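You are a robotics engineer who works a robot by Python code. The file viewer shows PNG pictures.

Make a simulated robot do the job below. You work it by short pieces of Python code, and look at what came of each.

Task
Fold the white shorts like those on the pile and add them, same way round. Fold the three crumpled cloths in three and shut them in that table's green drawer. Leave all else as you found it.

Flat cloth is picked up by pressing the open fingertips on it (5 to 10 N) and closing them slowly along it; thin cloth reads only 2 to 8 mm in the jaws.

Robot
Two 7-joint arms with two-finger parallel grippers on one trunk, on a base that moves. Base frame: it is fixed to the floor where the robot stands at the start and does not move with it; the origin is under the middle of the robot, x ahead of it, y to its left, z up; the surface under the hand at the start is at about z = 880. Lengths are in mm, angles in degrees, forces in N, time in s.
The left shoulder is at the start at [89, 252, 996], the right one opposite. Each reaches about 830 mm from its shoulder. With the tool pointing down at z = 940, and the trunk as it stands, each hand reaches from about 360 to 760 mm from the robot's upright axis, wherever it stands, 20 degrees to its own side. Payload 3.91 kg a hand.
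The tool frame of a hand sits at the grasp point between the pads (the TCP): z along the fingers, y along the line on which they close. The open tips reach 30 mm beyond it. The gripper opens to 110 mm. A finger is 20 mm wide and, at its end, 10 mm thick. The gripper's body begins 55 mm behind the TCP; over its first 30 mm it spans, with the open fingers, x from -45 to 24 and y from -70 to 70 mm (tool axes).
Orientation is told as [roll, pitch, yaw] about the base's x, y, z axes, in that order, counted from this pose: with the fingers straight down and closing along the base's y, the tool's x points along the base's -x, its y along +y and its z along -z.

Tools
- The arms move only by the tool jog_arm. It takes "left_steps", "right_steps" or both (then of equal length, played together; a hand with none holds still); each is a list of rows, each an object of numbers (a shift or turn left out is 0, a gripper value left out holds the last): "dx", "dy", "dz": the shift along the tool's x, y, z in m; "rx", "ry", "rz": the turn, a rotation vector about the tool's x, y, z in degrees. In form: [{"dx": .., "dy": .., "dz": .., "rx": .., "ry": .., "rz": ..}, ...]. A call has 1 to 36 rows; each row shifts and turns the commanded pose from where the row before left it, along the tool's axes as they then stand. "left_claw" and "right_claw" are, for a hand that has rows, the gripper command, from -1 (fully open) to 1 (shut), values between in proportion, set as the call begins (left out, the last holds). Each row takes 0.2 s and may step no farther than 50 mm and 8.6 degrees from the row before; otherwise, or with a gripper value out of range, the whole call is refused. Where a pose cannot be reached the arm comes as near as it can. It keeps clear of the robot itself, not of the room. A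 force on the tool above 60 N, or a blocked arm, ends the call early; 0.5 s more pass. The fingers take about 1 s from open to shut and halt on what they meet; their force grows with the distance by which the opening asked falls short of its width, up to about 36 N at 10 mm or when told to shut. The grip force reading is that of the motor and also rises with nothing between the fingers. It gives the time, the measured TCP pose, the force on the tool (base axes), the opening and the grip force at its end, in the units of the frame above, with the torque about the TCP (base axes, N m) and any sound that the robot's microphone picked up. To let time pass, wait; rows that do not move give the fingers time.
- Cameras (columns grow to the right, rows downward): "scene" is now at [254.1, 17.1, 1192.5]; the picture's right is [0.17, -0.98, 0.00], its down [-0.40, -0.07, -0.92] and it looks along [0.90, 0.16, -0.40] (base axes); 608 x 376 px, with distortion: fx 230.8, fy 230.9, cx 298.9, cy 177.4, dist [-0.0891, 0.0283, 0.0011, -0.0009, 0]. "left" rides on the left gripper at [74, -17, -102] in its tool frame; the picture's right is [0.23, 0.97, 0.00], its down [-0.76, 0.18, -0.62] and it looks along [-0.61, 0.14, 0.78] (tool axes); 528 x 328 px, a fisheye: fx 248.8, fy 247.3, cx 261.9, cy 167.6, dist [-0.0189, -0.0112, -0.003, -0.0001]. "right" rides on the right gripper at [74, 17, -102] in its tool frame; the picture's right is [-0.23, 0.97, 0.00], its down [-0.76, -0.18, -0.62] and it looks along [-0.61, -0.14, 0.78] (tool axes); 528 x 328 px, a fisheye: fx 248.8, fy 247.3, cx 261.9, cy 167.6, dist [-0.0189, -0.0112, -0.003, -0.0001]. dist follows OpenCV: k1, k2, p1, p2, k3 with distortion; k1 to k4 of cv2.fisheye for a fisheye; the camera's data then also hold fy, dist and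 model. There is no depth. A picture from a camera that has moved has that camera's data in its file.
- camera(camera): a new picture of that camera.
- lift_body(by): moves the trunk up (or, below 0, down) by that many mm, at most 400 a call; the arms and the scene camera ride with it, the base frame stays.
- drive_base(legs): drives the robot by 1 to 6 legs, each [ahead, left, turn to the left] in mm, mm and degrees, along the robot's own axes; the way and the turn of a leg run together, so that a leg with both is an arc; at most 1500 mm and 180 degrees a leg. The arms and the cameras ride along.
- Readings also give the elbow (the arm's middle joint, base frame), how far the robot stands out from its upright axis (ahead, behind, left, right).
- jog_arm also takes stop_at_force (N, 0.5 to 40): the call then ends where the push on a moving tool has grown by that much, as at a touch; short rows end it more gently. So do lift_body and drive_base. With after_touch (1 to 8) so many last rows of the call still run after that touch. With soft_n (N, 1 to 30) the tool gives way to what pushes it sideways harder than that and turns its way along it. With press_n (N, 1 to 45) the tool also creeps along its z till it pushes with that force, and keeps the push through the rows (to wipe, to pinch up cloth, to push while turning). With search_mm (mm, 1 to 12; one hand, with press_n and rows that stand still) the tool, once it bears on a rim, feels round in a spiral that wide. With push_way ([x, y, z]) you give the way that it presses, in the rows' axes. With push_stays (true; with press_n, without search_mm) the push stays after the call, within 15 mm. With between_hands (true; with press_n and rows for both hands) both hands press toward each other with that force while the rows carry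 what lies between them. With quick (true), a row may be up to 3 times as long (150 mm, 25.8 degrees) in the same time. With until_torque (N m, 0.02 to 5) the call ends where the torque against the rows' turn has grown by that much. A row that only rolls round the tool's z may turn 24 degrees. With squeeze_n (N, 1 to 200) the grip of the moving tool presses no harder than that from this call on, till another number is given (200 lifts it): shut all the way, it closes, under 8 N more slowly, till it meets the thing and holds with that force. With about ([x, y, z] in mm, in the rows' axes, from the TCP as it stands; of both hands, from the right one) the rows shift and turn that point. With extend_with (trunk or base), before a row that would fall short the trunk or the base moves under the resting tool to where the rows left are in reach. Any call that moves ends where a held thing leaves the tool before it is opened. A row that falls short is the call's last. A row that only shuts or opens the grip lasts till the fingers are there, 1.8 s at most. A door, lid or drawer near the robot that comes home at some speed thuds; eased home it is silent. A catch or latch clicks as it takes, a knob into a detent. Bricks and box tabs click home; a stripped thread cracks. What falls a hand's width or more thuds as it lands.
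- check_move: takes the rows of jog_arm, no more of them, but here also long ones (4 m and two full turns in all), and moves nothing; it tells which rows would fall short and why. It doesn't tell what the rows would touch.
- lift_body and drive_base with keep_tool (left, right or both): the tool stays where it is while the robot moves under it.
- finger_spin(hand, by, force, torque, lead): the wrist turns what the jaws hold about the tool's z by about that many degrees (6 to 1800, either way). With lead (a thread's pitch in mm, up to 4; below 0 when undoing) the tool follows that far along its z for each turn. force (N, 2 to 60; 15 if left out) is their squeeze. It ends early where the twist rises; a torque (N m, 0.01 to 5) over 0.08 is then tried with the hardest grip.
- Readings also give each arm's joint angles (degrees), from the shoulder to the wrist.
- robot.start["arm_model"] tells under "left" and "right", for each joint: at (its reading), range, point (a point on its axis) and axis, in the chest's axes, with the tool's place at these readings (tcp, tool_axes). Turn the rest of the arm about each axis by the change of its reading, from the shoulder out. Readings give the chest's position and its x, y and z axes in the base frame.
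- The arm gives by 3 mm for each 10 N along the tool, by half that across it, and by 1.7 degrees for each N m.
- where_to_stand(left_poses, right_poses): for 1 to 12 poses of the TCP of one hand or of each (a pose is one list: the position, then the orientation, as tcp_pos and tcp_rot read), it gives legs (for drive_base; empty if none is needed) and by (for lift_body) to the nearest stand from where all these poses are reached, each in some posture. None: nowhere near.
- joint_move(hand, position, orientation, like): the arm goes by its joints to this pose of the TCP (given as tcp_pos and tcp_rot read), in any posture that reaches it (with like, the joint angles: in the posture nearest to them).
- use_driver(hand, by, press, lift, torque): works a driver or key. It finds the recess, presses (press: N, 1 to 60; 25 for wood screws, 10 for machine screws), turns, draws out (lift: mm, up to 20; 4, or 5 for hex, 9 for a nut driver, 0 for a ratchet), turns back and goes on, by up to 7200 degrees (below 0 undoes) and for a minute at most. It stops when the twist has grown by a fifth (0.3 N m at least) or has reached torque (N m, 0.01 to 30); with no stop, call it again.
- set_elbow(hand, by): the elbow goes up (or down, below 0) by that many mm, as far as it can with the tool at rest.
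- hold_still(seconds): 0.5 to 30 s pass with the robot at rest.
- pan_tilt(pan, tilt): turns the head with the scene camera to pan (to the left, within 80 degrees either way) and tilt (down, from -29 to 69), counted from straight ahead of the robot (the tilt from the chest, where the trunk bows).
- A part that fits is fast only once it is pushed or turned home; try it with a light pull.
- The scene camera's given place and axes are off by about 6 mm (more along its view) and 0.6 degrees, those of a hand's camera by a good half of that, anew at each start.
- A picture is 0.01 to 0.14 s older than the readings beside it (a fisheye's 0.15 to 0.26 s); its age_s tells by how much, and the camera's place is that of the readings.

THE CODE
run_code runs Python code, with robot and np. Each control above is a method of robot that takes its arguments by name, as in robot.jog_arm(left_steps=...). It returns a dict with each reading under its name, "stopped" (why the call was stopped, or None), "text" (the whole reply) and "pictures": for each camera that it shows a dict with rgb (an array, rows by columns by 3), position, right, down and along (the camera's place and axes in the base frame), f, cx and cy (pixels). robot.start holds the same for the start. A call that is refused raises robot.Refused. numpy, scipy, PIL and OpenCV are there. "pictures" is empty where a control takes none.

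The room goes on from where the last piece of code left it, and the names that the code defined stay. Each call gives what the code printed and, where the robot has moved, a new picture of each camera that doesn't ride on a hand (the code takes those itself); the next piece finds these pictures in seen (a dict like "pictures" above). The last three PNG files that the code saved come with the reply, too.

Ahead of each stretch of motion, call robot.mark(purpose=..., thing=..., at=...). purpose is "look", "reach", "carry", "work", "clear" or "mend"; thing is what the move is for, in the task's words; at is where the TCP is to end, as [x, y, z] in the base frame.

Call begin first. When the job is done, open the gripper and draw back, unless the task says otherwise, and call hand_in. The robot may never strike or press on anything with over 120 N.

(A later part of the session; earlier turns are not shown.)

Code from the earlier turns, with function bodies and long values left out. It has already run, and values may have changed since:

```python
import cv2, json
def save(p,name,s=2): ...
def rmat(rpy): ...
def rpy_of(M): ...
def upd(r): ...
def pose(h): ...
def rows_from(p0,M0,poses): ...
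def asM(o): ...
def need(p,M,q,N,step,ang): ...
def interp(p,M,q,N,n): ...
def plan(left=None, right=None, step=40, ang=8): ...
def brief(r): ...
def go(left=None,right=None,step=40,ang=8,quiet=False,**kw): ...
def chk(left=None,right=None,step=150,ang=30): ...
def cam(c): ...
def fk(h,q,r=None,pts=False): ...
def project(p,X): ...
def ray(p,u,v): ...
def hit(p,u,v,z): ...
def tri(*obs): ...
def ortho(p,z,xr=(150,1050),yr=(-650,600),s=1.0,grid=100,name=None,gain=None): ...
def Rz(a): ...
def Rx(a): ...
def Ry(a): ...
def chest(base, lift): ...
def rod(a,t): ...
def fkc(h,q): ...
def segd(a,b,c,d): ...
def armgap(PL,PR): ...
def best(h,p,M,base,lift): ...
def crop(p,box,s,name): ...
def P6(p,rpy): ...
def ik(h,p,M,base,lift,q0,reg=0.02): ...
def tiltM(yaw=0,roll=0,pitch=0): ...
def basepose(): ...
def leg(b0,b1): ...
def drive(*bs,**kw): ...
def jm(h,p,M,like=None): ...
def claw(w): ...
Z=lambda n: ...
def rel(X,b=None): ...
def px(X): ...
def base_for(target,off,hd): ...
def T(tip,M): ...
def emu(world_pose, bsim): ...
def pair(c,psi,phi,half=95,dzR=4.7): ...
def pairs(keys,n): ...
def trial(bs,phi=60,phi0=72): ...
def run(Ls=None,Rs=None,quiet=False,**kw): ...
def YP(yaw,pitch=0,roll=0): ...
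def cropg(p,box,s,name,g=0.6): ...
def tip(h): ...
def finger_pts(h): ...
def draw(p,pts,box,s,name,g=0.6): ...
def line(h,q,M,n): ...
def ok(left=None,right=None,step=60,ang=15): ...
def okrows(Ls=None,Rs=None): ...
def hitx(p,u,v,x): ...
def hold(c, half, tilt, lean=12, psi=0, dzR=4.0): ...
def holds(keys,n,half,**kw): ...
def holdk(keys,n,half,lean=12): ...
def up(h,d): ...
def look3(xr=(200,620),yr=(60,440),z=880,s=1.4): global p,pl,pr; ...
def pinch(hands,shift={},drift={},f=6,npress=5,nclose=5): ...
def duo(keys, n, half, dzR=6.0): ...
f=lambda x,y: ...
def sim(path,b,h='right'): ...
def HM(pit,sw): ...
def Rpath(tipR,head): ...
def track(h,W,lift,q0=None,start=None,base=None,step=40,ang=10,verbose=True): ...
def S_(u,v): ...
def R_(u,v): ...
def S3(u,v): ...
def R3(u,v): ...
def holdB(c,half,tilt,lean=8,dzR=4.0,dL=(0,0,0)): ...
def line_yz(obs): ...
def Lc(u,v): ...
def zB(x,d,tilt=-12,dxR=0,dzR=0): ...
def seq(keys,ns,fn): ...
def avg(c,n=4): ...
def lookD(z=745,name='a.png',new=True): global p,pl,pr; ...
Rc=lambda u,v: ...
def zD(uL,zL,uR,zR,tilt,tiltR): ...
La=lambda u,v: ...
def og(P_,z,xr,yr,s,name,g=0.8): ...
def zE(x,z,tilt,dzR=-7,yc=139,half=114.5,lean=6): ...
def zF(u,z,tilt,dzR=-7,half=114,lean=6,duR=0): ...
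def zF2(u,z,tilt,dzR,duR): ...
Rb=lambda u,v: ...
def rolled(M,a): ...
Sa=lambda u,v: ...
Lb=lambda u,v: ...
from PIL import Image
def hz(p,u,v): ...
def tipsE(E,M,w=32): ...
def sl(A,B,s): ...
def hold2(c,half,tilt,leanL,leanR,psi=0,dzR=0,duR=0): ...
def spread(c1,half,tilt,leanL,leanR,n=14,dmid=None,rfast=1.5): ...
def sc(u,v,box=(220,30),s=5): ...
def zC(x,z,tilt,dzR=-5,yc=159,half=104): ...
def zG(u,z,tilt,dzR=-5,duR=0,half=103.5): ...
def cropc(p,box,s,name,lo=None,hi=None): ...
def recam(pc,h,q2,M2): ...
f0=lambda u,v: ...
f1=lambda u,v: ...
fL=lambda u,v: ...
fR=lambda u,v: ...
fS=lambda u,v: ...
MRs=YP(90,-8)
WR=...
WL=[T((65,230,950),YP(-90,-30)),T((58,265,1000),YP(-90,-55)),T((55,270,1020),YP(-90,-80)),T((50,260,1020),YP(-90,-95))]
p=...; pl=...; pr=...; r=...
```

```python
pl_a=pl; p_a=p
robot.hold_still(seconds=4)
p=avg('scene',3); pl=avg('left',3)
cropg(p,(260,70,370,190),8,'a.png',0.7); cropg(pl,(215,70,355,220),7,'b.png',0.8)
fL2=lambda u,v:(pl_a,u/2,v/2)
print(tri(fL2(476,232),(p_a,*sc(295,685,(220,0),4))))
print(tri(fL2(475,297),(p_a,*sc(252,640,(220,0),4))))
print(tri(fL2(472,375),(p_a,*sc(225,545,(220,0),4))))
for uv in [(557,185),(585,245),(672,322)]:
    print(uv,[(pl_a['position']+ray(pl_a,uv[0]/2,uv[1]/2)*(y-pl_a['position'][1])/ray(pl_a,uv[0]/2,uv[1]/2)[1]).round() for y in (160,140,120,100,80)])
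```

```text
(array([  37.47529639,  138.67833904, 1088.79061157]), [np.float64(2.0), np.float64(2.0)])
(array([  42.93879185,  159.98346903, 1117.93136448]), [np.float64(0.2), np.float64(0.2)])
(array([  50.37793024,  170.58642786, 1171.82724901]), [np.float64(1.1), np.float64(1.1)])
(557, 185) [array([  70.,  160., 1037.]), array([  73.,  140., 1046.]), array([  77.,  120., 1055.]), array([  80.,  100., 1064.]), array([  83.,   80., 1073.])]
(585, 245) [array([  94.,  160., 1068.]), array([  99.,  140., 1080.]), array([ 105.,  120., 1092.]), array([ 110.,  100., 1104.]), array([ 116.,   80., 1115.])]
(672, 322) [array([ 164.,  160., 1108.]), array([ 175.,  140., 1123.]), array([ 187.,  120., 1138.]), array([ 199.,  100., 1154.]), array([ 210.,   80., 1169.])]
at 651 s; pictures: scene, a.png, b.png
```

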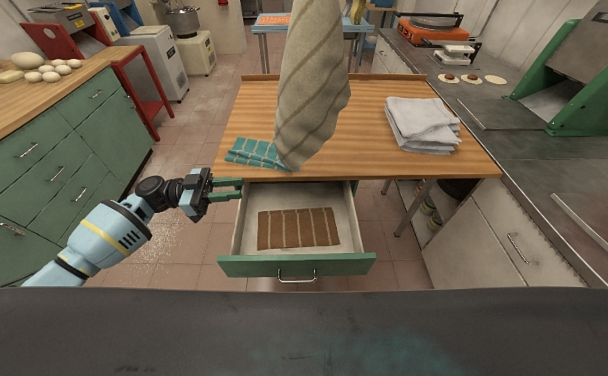

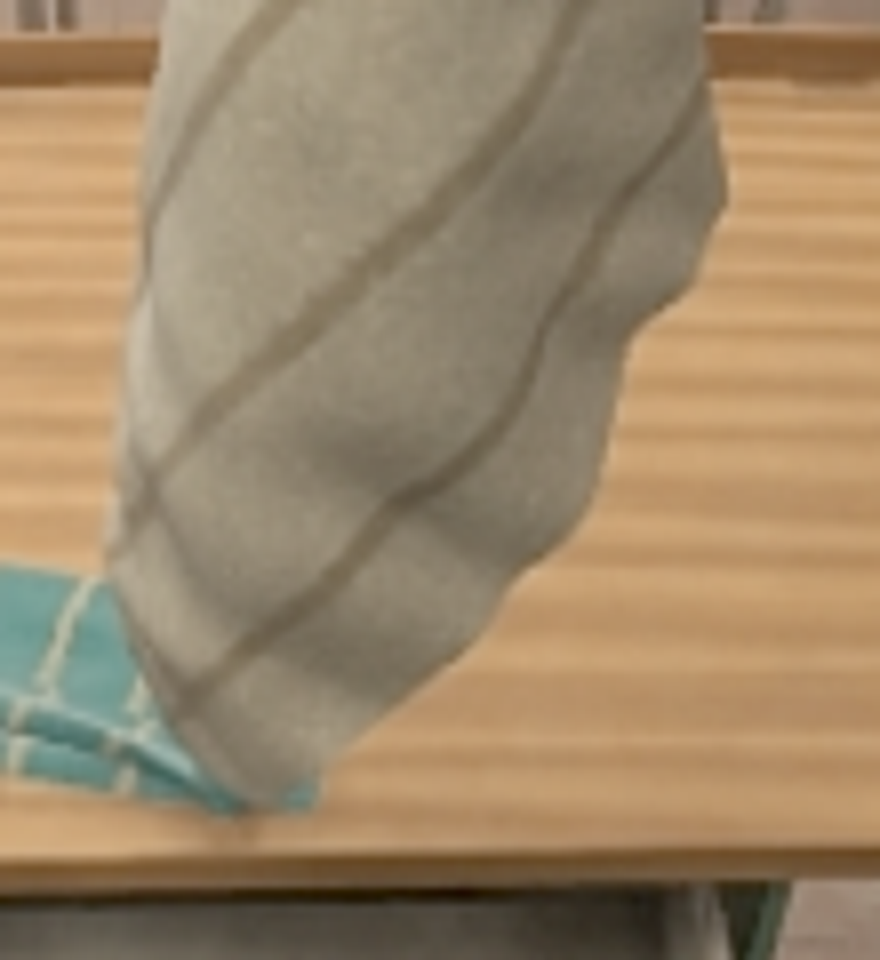

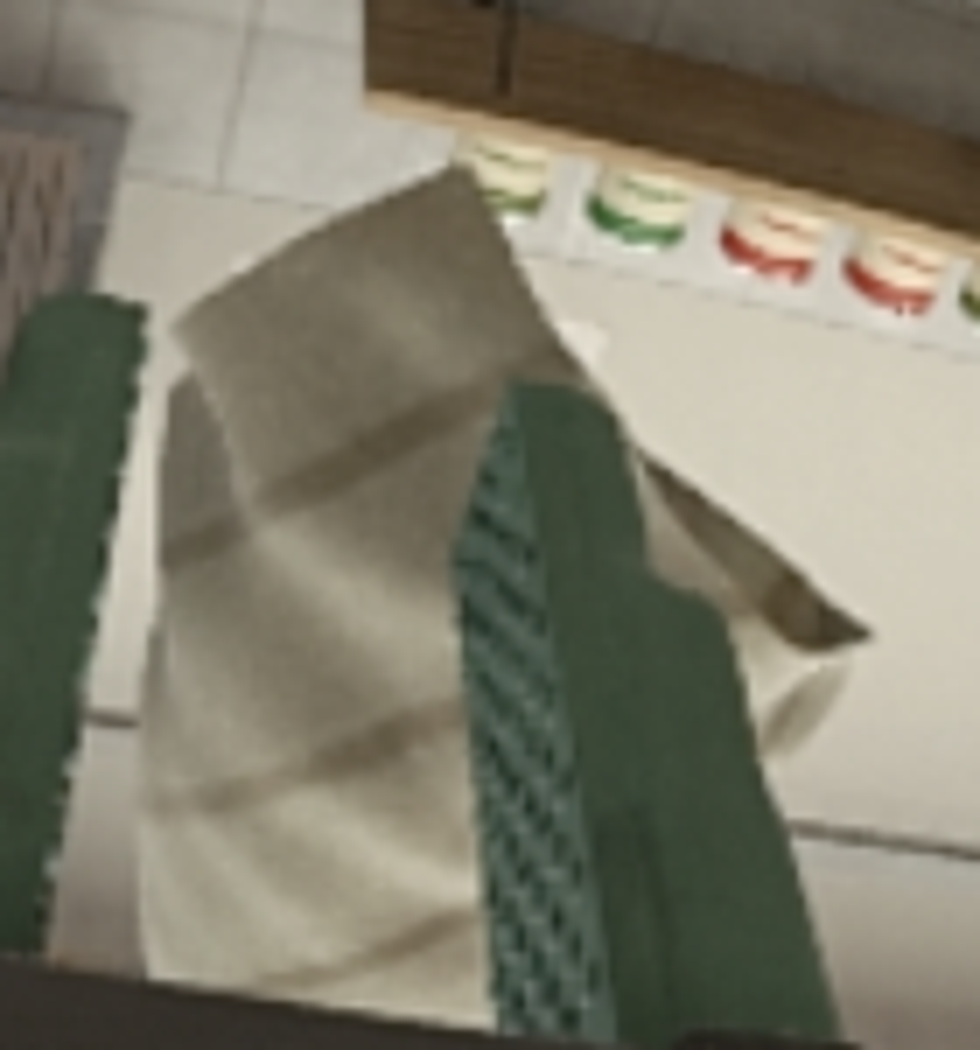

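```python
def cframe(l,s,off=0):
    l=np.array(l,float); l/=np.linalg.norm(l); s=np.array(s,float); s-=l*(s@l); s/=np.linalg.norm(s)
    z=l*np.cos(np.radians(off))+s*np.sin(np.radians(off)); x=l*np.sin(np.radians(off))-s*np.cos(np.radians(off))
    return np.column_stack([x,np.cross(z,x),z]),l,s
for spin in (60,80,100,120):
  for off in (0,10):
    G=Rz(spin); M,l,s=cframe(G@[-.66,.02,.75],G@[.5,.7,.5],off)
    C=np.array([120,130,1087.])+G@[-31,58,0]; t=C+22*l+10*s
    print('spin',spin,'off',off,'z',M[:,2].round(2),ok(left=[T(t-70*M[:,2],M),T(t,M)]))
    track('left',[T(t,M)],252)
```

```text
spin 60 off 0 z [-0.35 -0.56  0.75] True
[  54.  145. 1086.] err 0.0 [  43.   -5.  -17.   64.  143.  -98. -126.] wrist [120. 252. 943.] elbow [-172.  349.  967.]
CHECK: left hand would fall short: row 5, 6 (row 5: joint 6 at its end (1 is at the shoulder); short by 24.0 mm and 13.0 degrees; another posture of the arm reaches the last pose; with extend_with the robot looks for a place from which the rows are in reach)
spin 60 off 10 z [-0.4  -0.41  0.82] False
[  55.  140. 1084.] err 0.0 [  47.   -9.  -18.   53.  149. -108. -129.] wrist [131. 218. 928.] elbow [-153.  324.  985.]
spin 80 off 0 z [-0.13 -0.65  0.75] True
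[  53.  121. 1086.] err 0.0 [  34.   -7.  -16.   76.  137.  -82. -137.] wrist [ 78. 244. 943.] elbow [-216.  339.  946.]
spin 80 off 10 z [-0.24 -0.52  0.82] True
[  56.  118. 1084.] err 0.0 [  40.  -10.  -16.   63.  143.  -94. -143.] wrist [100. 217. 928.] elbow [-188.  320.  963.]
spin 100 off 0 z [ 0.09 -0.65  0.75] True
[  60.   99. 1086.] err 0.0 [  28.  -10.  -15.   82.  133.  -68. -151.] wrist [ 42. 223. 943.] elbow [-252.  318.  937.]
spin 100 off 10 z [-0.04 -0.57  0.82] True
[  64.   96. 1084.] err 0.0 [  34.  -13.  -14.   70.  138.  -81. -157.] wrist [ 72. 205. 928.] elbow [-219.  305.  952.]
CHECK: left hand would fall short: row 6, 7, 8 (row 6: the arm would meet the robot's body; short by 7.0 mm and 3.0 degrees; another posture of the arm reaches the last pose; with extend_with the robot looks for a place from which the rows are in reach)
spin 120 off 0 z [ 0.31 -0.58  0.75] False
[  74.   80. 1086.] err 0.0 [  23.  -16.  -15.   85.  132.  -57. -169.] wrist [ 14. 191. 943.] elbow [-279.  285.  939.]
CHECK: left hand would fall short: row 6, 7, 8 (row 6: the arm would meet the robot's body; short by 12.0 mm and 5.0 degrees; another posture of the arm reaches the last pose; with extend_with the robot looks for a place from which the rows are in reach)
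spin 120 off 10 z [ 0.16 -0.55  0.82] False
[  79.   79. 1084.] err 0.0 [  29.  -20.   -9.   74.  132.  -73. -171.] wrist [ 49. 184. 928.] elbow [-247.  269.  954.]
at 651 s; pictures: scene
```

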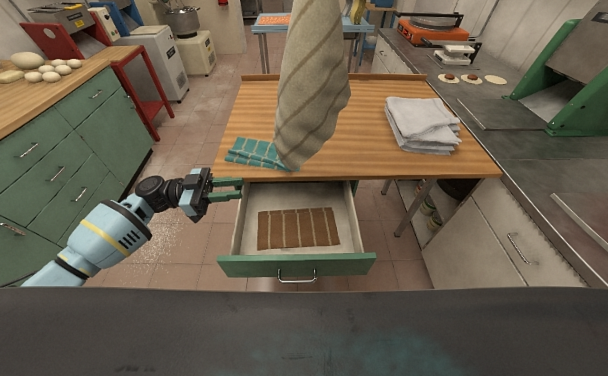

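```python
G=Rz(80); Mg,l,s=cframe(G@[-.66,.02,.75],G@[.5,.7,.5],0)
Rt=np.array([125,130,1490.]); C=Rt+[0,0,-373]+G@[-31,58,0]; t=C+22*l+10*s
WR=[T(Rt,Ry(-14)@YP(165,0))]; WL=[T(t-70*Mg[:,2],Mg)]
print(ok(left=WL,right=WR)); track('left',WL,252); track('right',WR,252)
if ok(left=WL,right=WR):
    robot.mark(purpose='mend',thing='cream cloth, lowest corner',at=list(WL[-1][0]))
    go(left=WL,right=WR,step=15,ang=3.5)
    for i in range(3):
        robot.hold_still(seconds=3)
        p=avg('scene',2); pl=avg('left',2)
        globals()['im%d'%i]=np.hstack([draw(p,[C],(230,20,370,200),3,None,0.7),draw(pl,[C],(170,20,370,200),3,None,0.7)])
    Image.fromarray(np.vstack([im1,im2])).save('a.png'); Image.fromarray(im0).save('b.png')
```

```text
CHECK: right hand would fall short: row 3, 4, 5, 6 (row 3: the arm would meet the robot's body; short by 9.0 mm and 8.0 degrees; no clear posture reaches the last pose from here; it does with the base 141.0 mm ahead and 141.0 to the left; it does with the tool turned by [15.0, -26.0, 4.0] degrees about the base axes; with extend_with the robot looks for a place from which the rows are in reach)
False
[  67.  167. 1063.] err 0.0 [  35.   -4.  -10.   71.  138.  -89. -136.] wrist [ 92. 289. 920.] elbow [-208.  354.  947.]
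[ 118.  130. 1519.] err 21.1 [ 155.  -17. -103.   11.  120. -114. -134.] wrist [  50.  119. 1689.] elbow [-145.    5. 1479.]
CHECK: right hand would fall short: row 3, 4, 5, 6 (row 3: the arm would meet the robot's body; short by 9.0 mm and 8.0 degrees; no clear posture reaches the last pose from here; it does with the base 141.0 mm ahead and 141.0 to the left; it does with the tool turned by [15.0, -26.0, 4.0] degrees about the base axes; with extend_with the robot looks for a place from which the rows are in reach)
at 651 s; pictures: scene
```

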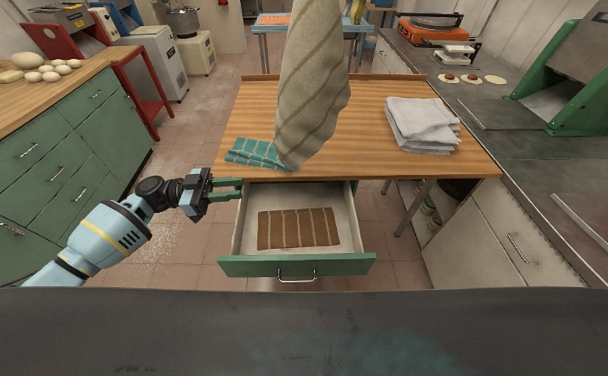

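```python
for Rt in [(110,80,1460),(110,80,1480),(110,50,1480),(100,100,1450)]:
    for ty,tx in [(-14,0),(-24,0),(-24,14),(-14,14)]:
        r=robot.check_move(**plan(None,[T(Rt,Rx(tx)@Ry(ty)@YP(165,0))],60,15))
        print(Rt,ty,tx,r['text'][:110].replace('\n',' '))
```

```text
(110, 80, 1460) -14 0 every row is in reach
(110, 80, 1460) -24 0 every row is in reach
(110, 80, 1460) -24 14 every row is in reach
(110, 80, 1460) -14 14 every row is in reach
(110, 80, 1480) -14 0 right hand would fall short: row 5, 6 (row 5: the arm would meet the robot's body; short by 5.0 mm and 7.0 deg
(110, 80, 1480) -24 0 every row is in reach
(110, 80, 1480) -24 14 every row is in reach
(110, 80, 1480) -14 14 every row is in reach
(110, 50, 1480) -14 0 right hand would fall short: row 6 (row 6: the arm would meet the robot's body; short by 2.0 mm and 3.0 degree
(110, 50, 1480) -24 0 every row is in reach
(110, 50, 1480) -24 14 every row is in reach
(110, 50, 1480) -14 14 every row is in reach
(100, 100, 1450) -14 0 every row is in reach
(100, 100, 1450) -24 0 every row is in reach
(100, 100, 1450) -24 14 every row is in reach
(100, 100, 1450) -14 14 every row is in reach
at 651 s; pictures: scene
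```

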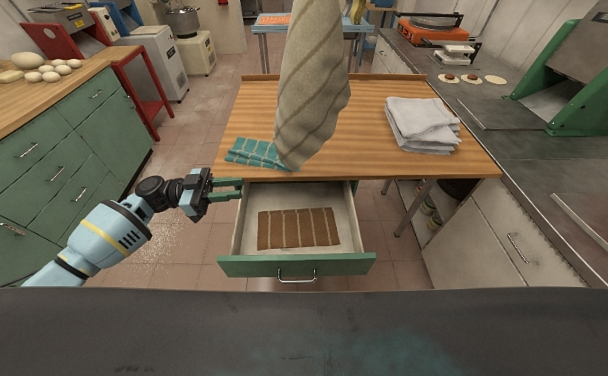

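```python
Rt=np.array([120,100,1480.]); C=Rt+[0,0,-373]+G@[-31,58,0]; t=C+22*l+10*s
WR=[T(Rt,Rx(12)@Ry(-22)@YP(165,0))]; WL=[T(t-70*Mg[:,2],Mg)]
track('left',WL+[T(t,Mg)],252); print(ok(left=WL+[T(t,Mg)]))
if ok(left=WL,right=WR):
    robot.mark(purpose='mend',thing='cream cloth, lowest corner',at=list(WL[-1][0]))
    go(left=WL,right=WR,step=15,ang=3.5)
    for i in range(3):
        robot.hold_still(seconds=3)
        p=avg('scene',2); pl=avg('left',2)
        globals()['im%d'%i]=np.hstack([draw(p,[C],(230,20,370,200),3,None,0.7),draw(pl,[C],(170,20,370,200),3,None,0.7)])
    Image.fromarray(np.vstack([im1,im2])).save('a.png'); Image.fromarray(im0).save('b.png')
```

```text
[  62.  137. 1053.] err 0.0 [  36.   -6.  -13.   68.  137.  -89. -140.] wrist [ 87. 259. 910.] elbow [-207.  342.  949.]
[  53.   91. 1106.] err 0.0 [  36.   -8.  -19.   76.  137.  -78. -138.] wrist [ 78. 214. 963.] elbow [-209.  327.  951.]
True
t=656.5 stopped=None base=[-386.3, 136.2, -1.1]
 left [61.3, 136.8, 1054.3] [147.8, -27.1, 132.2] F[-1.2, 0.3, -0.1] w30.0 g0.0
 right [108.9, 93.8, 1506.6] [-18.2, 17.3, 159.9] F[0.4, 0.3, -0.5] w3.8 g36.0
 left joints allow a turn about the tool's z of: [30.0, -320.0] | right joints allow a turn about the tool's z of: [290.0, -50.0]
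at 666 s; pictures: scene, a.png, b.png
```

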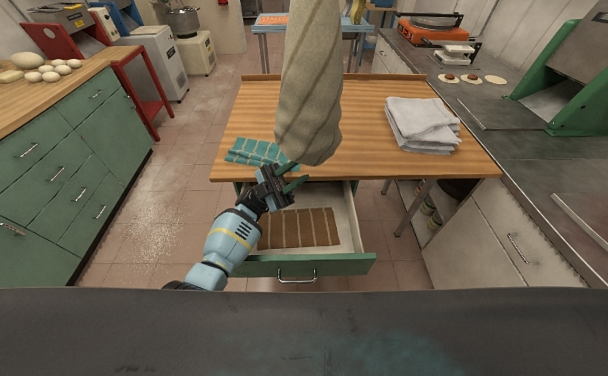

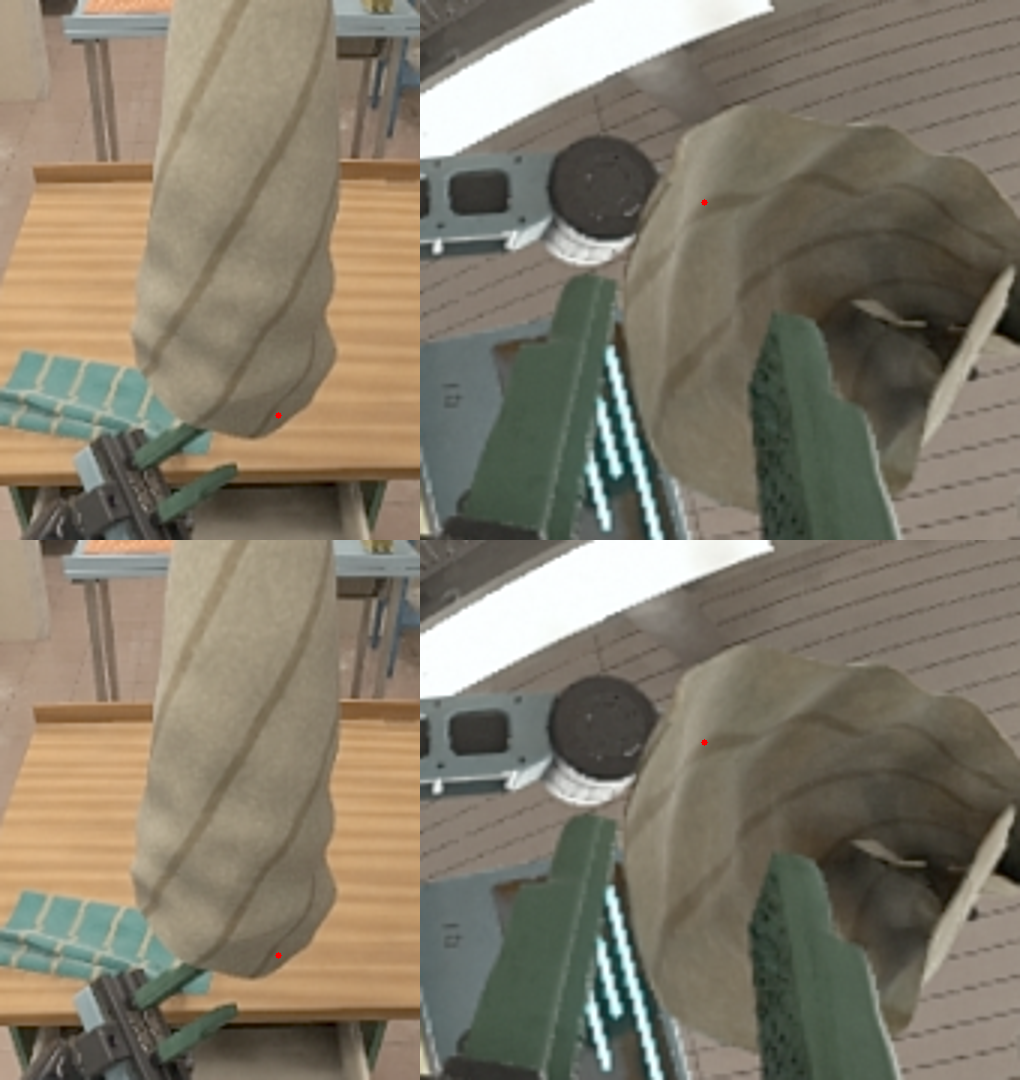

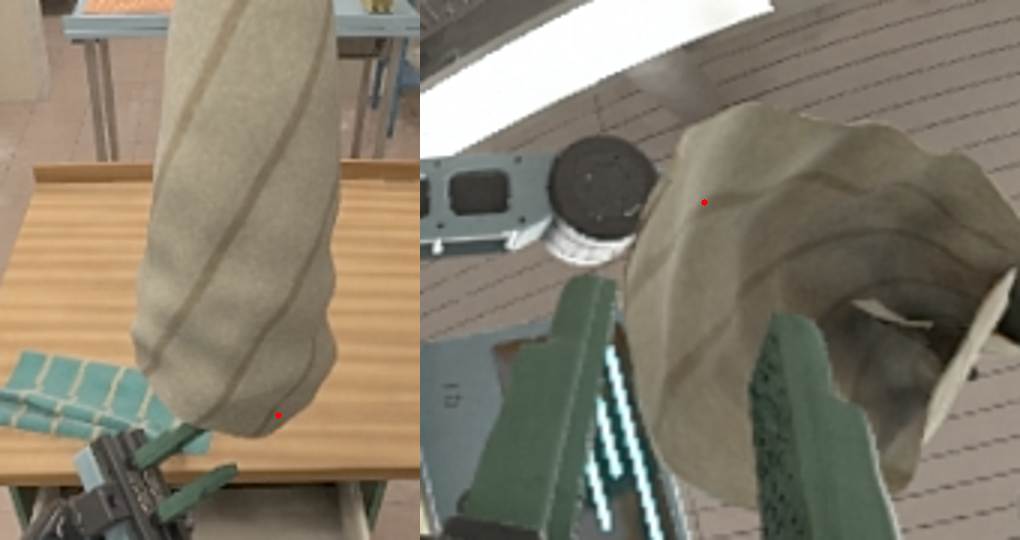

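```python
p=avg('scene',6); pl=avg('left',8)
def enh(p,box,s,name,clip=3.0,tile=3):
    a=p['rgb'][box[1]:box[3],box[0]:box[2]]; a=np.array(Image.fromarray(a).resize((a.shape[1]*s,a.shape[0]*s),Image.BICUBIC))
    lab=cv2.cvtColor(a,cv2.COLOR_RGB2LAB); lab[...,0]=cv2.createCLAHE(clip,(tile,tile)).apply(lab[...,0]); Image.fromarray(cv2.cvtColor(lab,cv2.COLOR_LAB2RGB)).save(name)
enh(pl,(225,40,405,200),6,'b.png',4); enh(p,(265,90,350,185),10,'a.png',3)
```

```text
at 666 s; pictures: b.png, a.png
```

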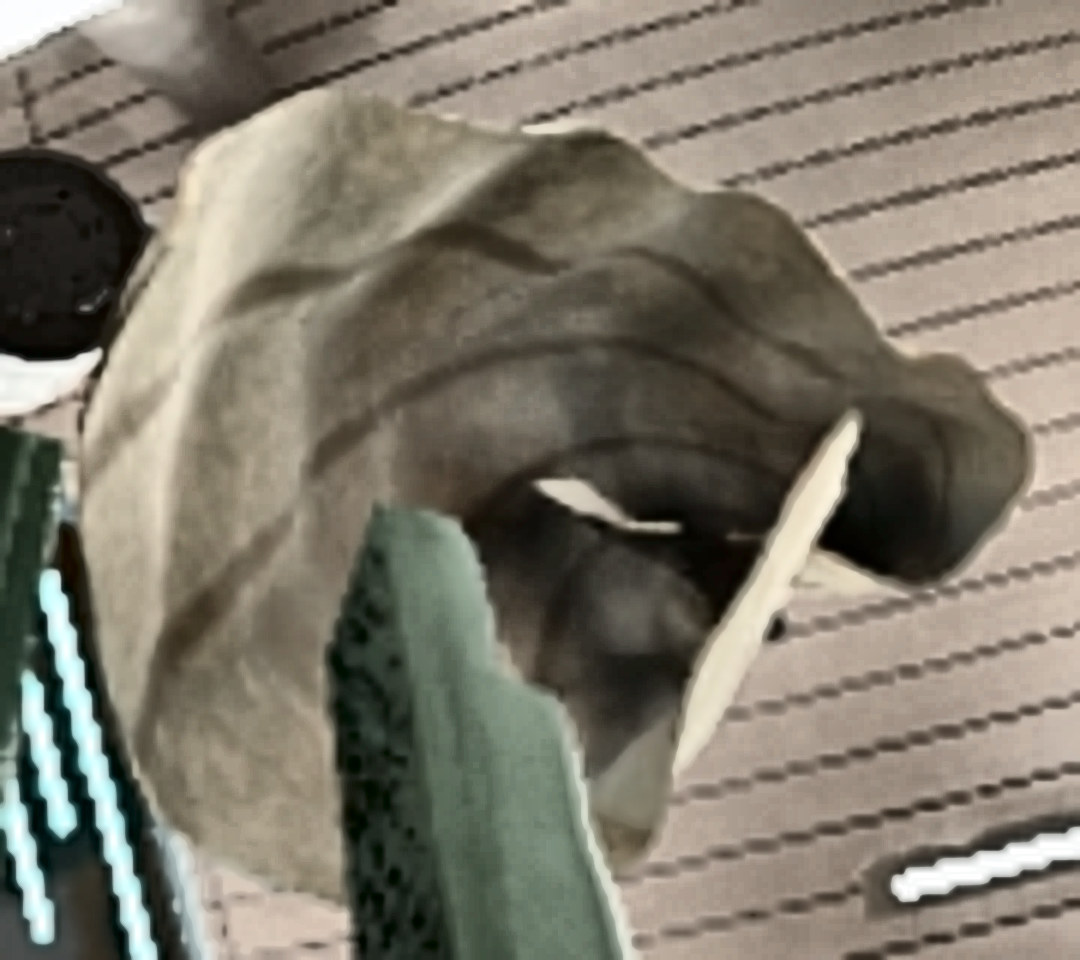

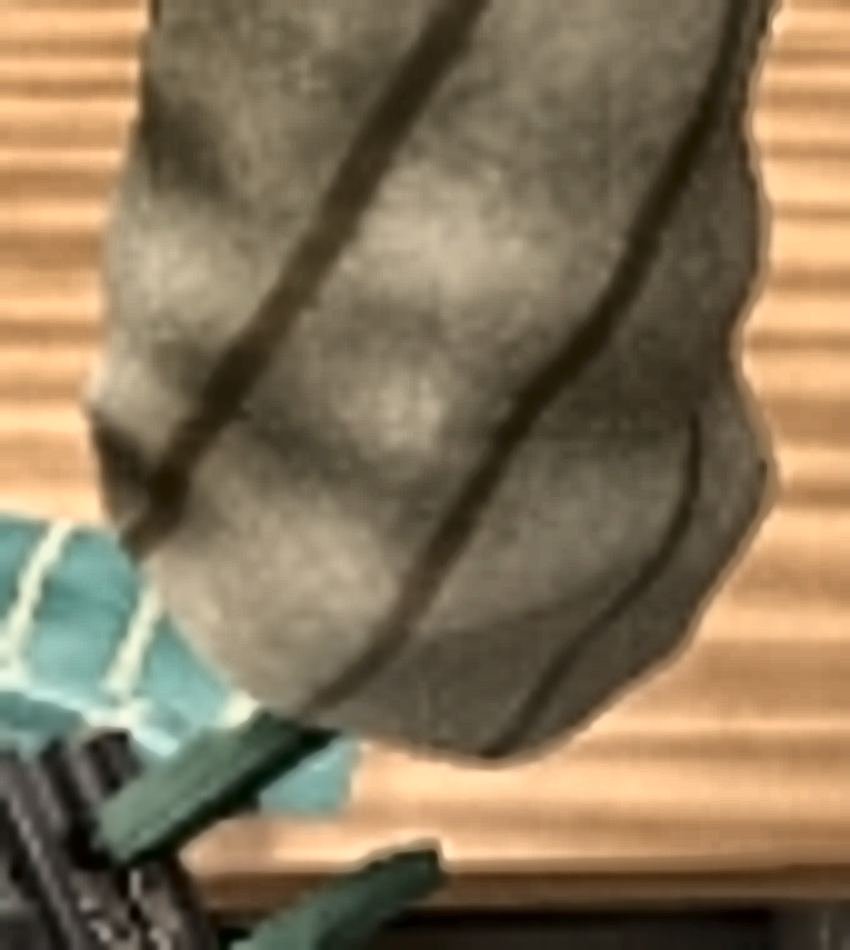

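```python
fL=lambda u,v:(pl,*sc(u,v,(225,40),6)); fS=lambda u,v:(p,*sc(u,v,(265,90),10))
q,M=pose('left'); t=tip('left')
for nm,o in [('C',(fL(195,165),fS(690,645))),('C2',(fL(195,165),fS(640,690))),('C3',(fL(195,165),fS(730,560))),('C4',(fL(180,205),fS(690,645))),('s1',(fL(88,470),fS(490,757))),('s2',(fL(140,745),fS(315,710))),('long',(fL(340,90),fS(775,470))),('s1b',(fL(215,315),fS(690,500))),('s1c',(fL(300,280),fS(695,410)))]:
    X,e=tri(*o); print(nm,X.round(),e,((X-t)@M).round())
```

```text
C [  54.   57. 1119.] [np.float64(2.1), np.float64(2.1)] [19. -6. 71.]
C2 [  59.   65. 1102.] [np.float64(1.9), np.float64(1.9)] [24. -7. 53.]
C3 [  50.   50. 1140.] [np.float64(5.9), np.float64(5.9)] [12. -2. 93.]
C4 [  48.   59. 1125.] [np.float64(1.5), np.float64(1.5)] [11. -7. 75.]
s1 [  32.   98. 1110.] [np.float64(2.3), np.float64(2.3)] [-17. -12.  41.]
s2 [  16.  132. 1140.] [np.float64(1.7), np.float64(1.7)] [-63.   3.  44.]
long [  72.   40. 1148.] [np.float64(3.4), np.float64(3.4)] [ 28.  15. 101.]
s1b [  37.   63. 1168.] [np.float64(4.0), np.float64(4.0)] [-17.   6. 107.]
s1c [  52.   60. 1176.] [np.float64(5.2), np.float64(5.2)] [-11.  20. 113.]
at 666 s; pictures: none, as the robot has not moved
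```

```python
print(tri(fL(195,165),fS(575,730)),((tri(fL(195,165),fS(575,730))[0]-t)@M).round())
pl_a=pl
W=[T(t+M@[17,-2,32],M)]
robot.mark(purpose='mend',thing='cream cloth, lowest corner',at=list(W[-1][0]))
go(left=W,step=10)
p=avg('scene',4); pl=avg('left',6)
enh(pl,(200,40,380,200),6,'b.png',4); enh(p,(265,90,350,185),10,'a.png',3)
```

```text
(array([  65.18051886,   75.83460392, 1083.40376496]), [np.float64(3.2), np.float64(3.2)]) [29. -7. 31.]
t=666.9 stopped=None base=[-386.3, 136.2, -1.1]
 left [65.8, 104.6, 1069.4] [147.7, -27.2, 132.2] F[-1.2, 0.2, -0.2] w30.0 g0.0
 right [108.6, 94.2, 1506.8] [-18.1, 17.4, 160.1] F[0.2, 0.3, -0.5] w3.8 g36.0
 left joints allow a turn about the tool's z of: [30.0, -320.0]
at 667 s; pictures: scene, b.png, a.png
```

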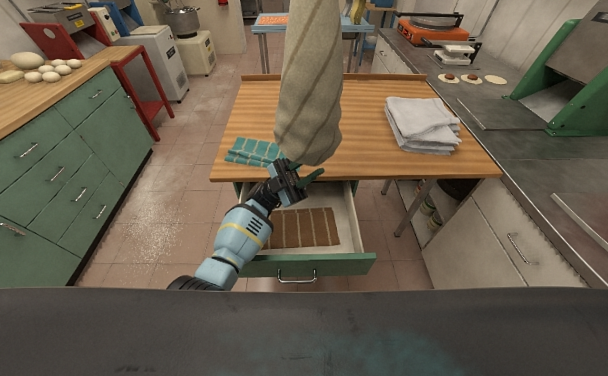

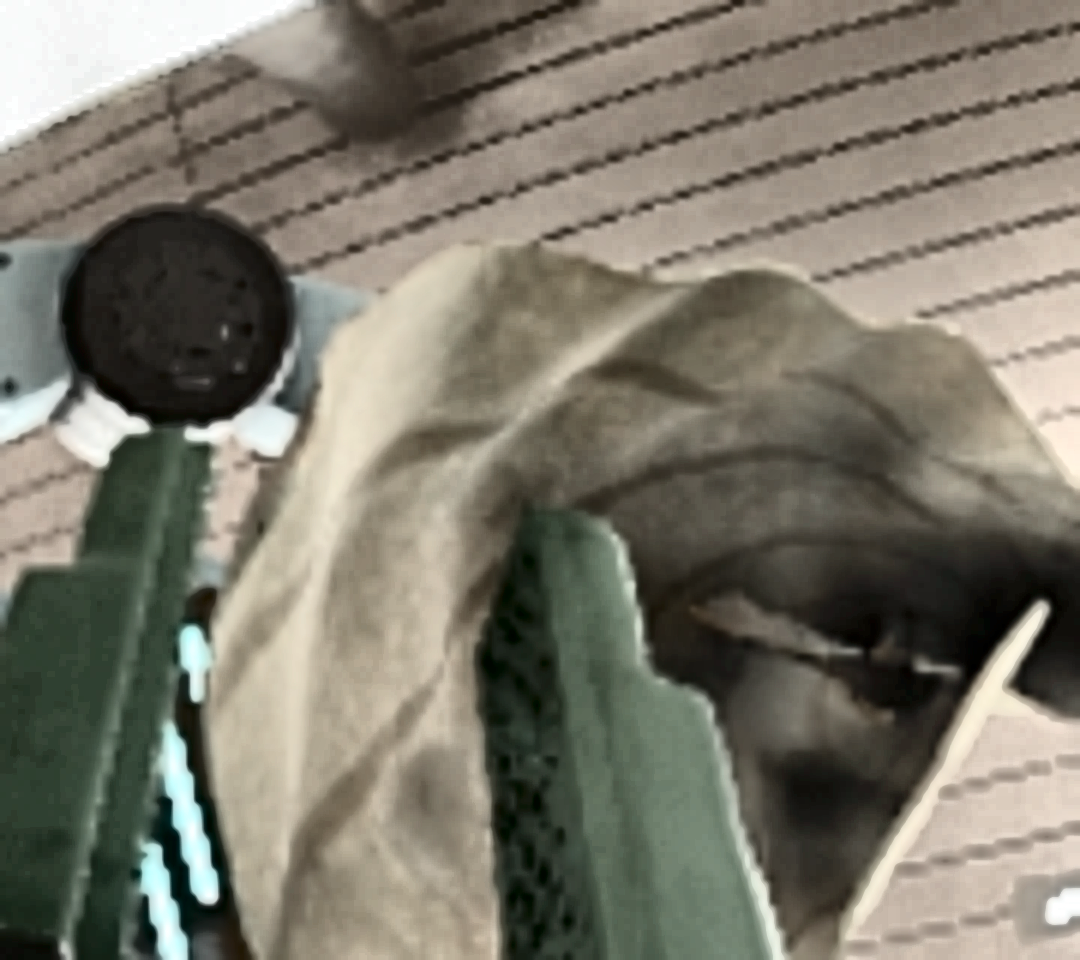

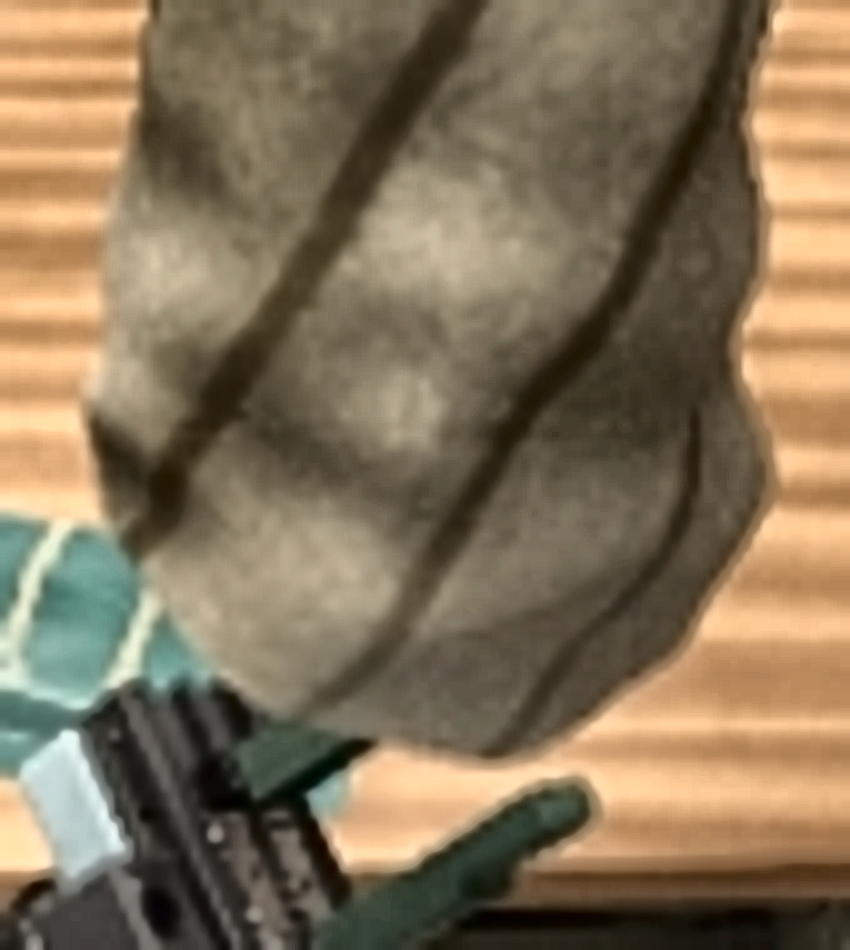

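```python
fA=lambda u,v:(pl_a,*sc(u,v,(225,40),6)); fB=lambda u,v:(pl,*sc(u,v,(200,40),6))
q,M=pose('left'); t=tip('left')
for nm,o in [('C',(fA(195,160),fB(338,330))),('Cb',(fA(180,190),fB(322,365))),('s1',(fA(88,470),fB(212,712))),('long',(fA(340,88),fB(495,243))),('s1b',(fA(228,310),fB(375,470))),('CS',(fB(335,335),fS(575,730))),('s1S',(fB(212,712),fS(490,757)))]:
    X,e=tri(*o); print(nm,X.round(),e,((X-t)@M).round())
```

```text
C [  46.   42. 1143.] [np.float64(0.6), np.float64(0.6)] [-5. -5. 68.]
Cb [  43.   47. 1142.] [np.float64(0.6), np.float64(0.6)] [-9. -6. 65.]
s1 [  29.   95. 1114.] [np.float64(0.0), np.float64(0.0)] [-36. -12.  15.]
long [  69.   33. 1154.] [np.float64(0.3), np.float64(0.3)] [11. 15. 79.]
s1b [  33.   53. 1184.] [np.float64(0.6), np.float64(0.6)] [-38.   8.  93.]
CS [  72.   73. 1075.] [np.float64(5.0), np.float64(5.0)] [22. -4. -7.]
s1S [  32.   97. 1111.] [np.float64(2.5), np.float64(2.5)] [-34. -10.  10.]
at 667 s; pictures: none, as the robot has not moved
```

```python
def cropc2(p,box,s,pts=()):
    a=p['rgb'][box[1]:box[3],box[0]:box[2]].astype(float); lo,hi=np.percentile(a,5),np.percentile(a,95)
    im=np.array(Image.fromarray((255*np.clip((a-lo)/(hi-lo),0,1)).astype(np.uint8)).resize((a.shape[1]*s,a.shape[0]*s),Image.BICUBIC))
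    for X in pts:
        u,v=project(p,X); cv2.circle(im,(int((u+.5-box[0])*s),int((v+.5-box[1])*s)),3,(255,0,0),-1)
    return im
pts=[t+M@np.array(v,float) for v in [(5,-10,15),(-36,-12,15),(-5,-5,68)]]
Image.fromarray(np.hstack([cropc2(pl_a,(228,55,278,140),11,pts),cropc2(pl,(225,85,275,170),11,pts)])).save('b.png')
Image.fromarray(cropc2(p,(290,120,350,180),14,pts)).save('a.png')
```

```text
at 667 s; pictures: b.png, a.png
```

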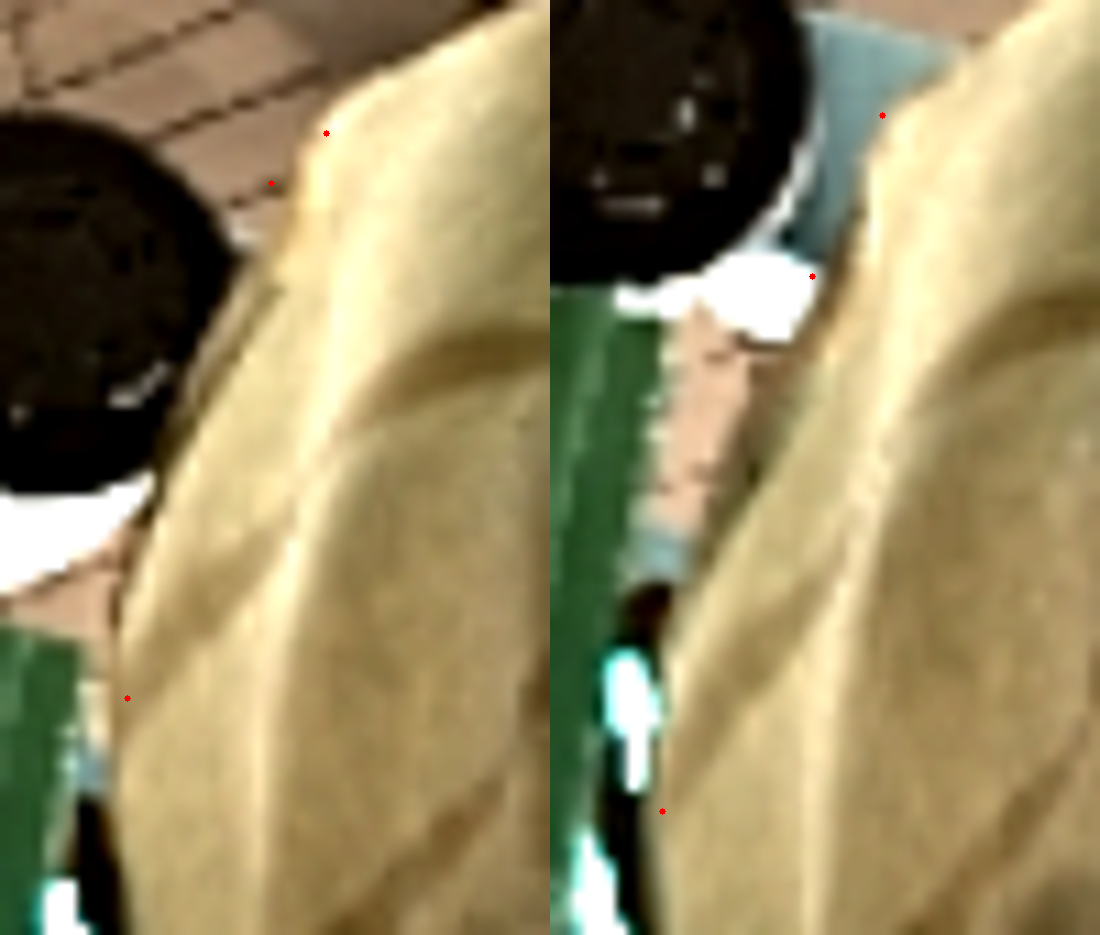

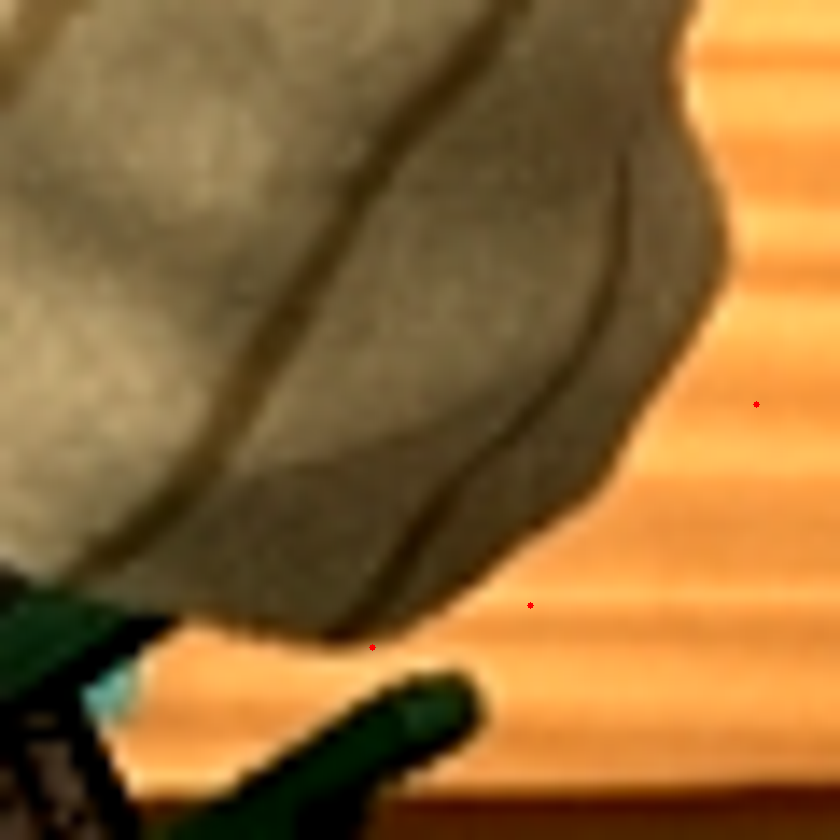

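```python
M2=M@Ry(-13); print((M.T@M2)[:,2].round(2))
W=[T(t+M@[-3,-4,14],M@Ry(-7)),T(t+M@[-8,-4,39],M2)]
if ok(left=W):
    robot.mark(purpose='mend',thing='cream cloth, lowest corner',at=list(W[-1][0]))
    go(left=W,step=8,ang=3)
    p=avg('scene',4); pl=avg('left',6)
    enh(pl,(200,40,380,200),6,'b.png',4); enh(p,(265,90,350,185),10,'a.png',3)
```

```text
[-0.22 -0.    0.97]
t=668.9 stopped=None base=[-386.3, 136.2, -1.1]
 left [57.4, 78.3, 1098.4] [150.2, -15.8, 125.0] F[-1.1, 0.0, -0.1] w30.0 g0.1
 right [108.9, 94.4, 1507.0] [-18.1, 17.4, 160.1] F[-0.2, 0.6, -0.1] w3.8 g36.0
 left joints allow a turn about the tool's z of: [10.0, -330.0]
at 669 s; pictures: scene, b.png, a.png
```

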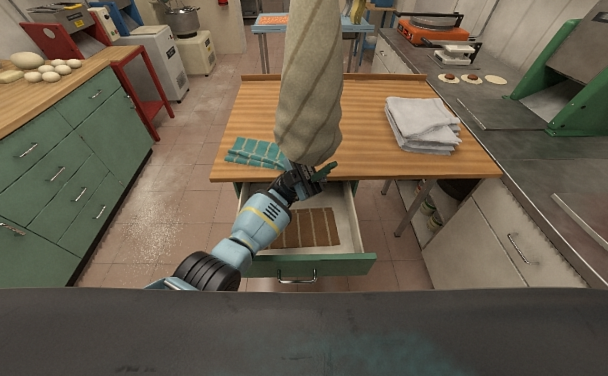

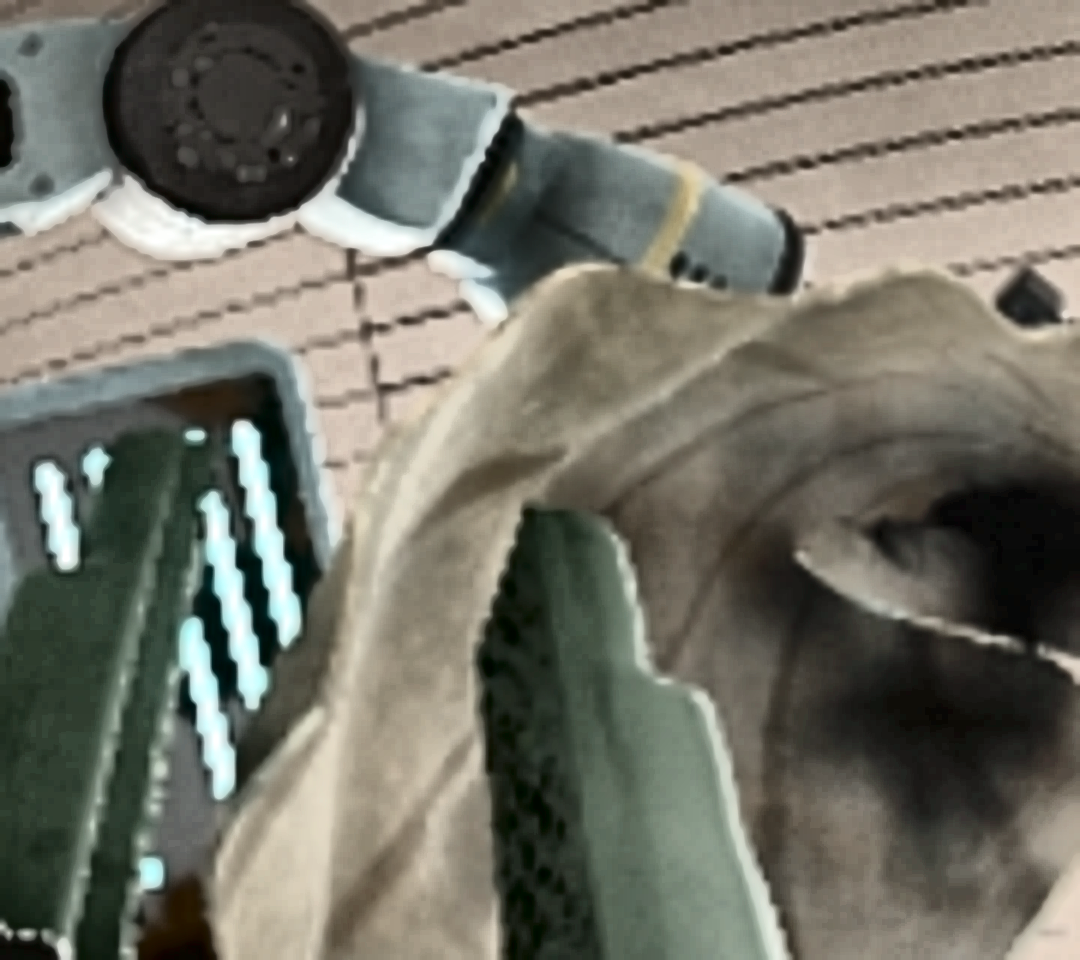

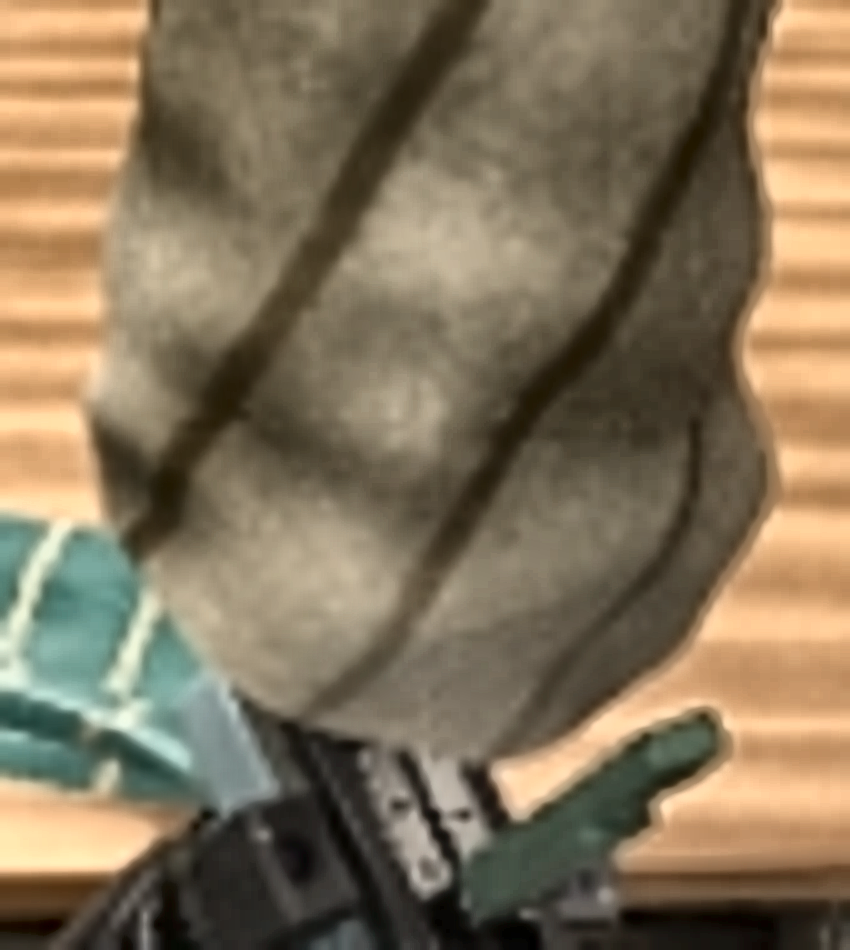

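```python
q,M=pose('left'); t=tip('left')
u,v=sc(328,708,(200,40),6); d=ray(pl,u,v); s1e=np.array([29,95,1114.])
for L_ in (115,125,135,145,155):
    X=pl['position']+L_*d/np.linalg.norm(d); ua,va=project(pl_a,X)
    print(L_,((X-t)@M).round(),np.linalg.norm(X-s1e).round(),'viewA crop',((ua+.5-228)*11).round(),((va+.5-55)*11).round())
print(((s1e-t)@M).round())
```

```text
115 [  7.  -5. -39.] 46.0 viewA crop 300.0 203.0
125 [  1.  -4. -31.] 37.0 viewA crop 293.0 283.0
135 [ -5.  -3. -23.] 29.0 viewA crop 286.0 355.0
145 [-11.  -2. -15.] 23.0 viewA crop 280.0 421.0
155 [-17.  -1.  -7.] 21.0 viewA crop 275.0 482.0
[-33.  -8. -17.]
at 669 s; pictures: none, as the robot has not moved
```

```python
W=[T(t+M@[1,-1,-8],M@Ry(7))]
robot.mark(purpose='mend',thing='cream cloth, lowest corner',at=list(W[-1][0]))
go(left=W,step=5,ang=4,quiet=True)
r=upd(robot.jog_arm(left_steps=Z(3),left_claw=1,squeeze_n=20)); brief(r)
p=avg('scene',3); pl=avg('left',4)
enh(pl,(200,40,380,200),6,'b.png',3); enh(p,(265,90,350,185),10,'a.png',3)
```

```text
t=672.3 stopped=None base=[-386.3, 136.2, -1.1]
 left [56.3, 83.6, 1091.5] [149.1, -21.9, 128.8] F[-1.1, 0.2, -0.2] w2.1 g22.0
 right [108.6, 94.3, 1506.8] [-18.1, 17.4, 160.1] F[0.1, 0.5, -0.8] w3.8 g35.9
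 left joints allow a turn about the tool's z of: [20.0, -320.0]
at 672 s; pictures: scene, b.png, a.png
```

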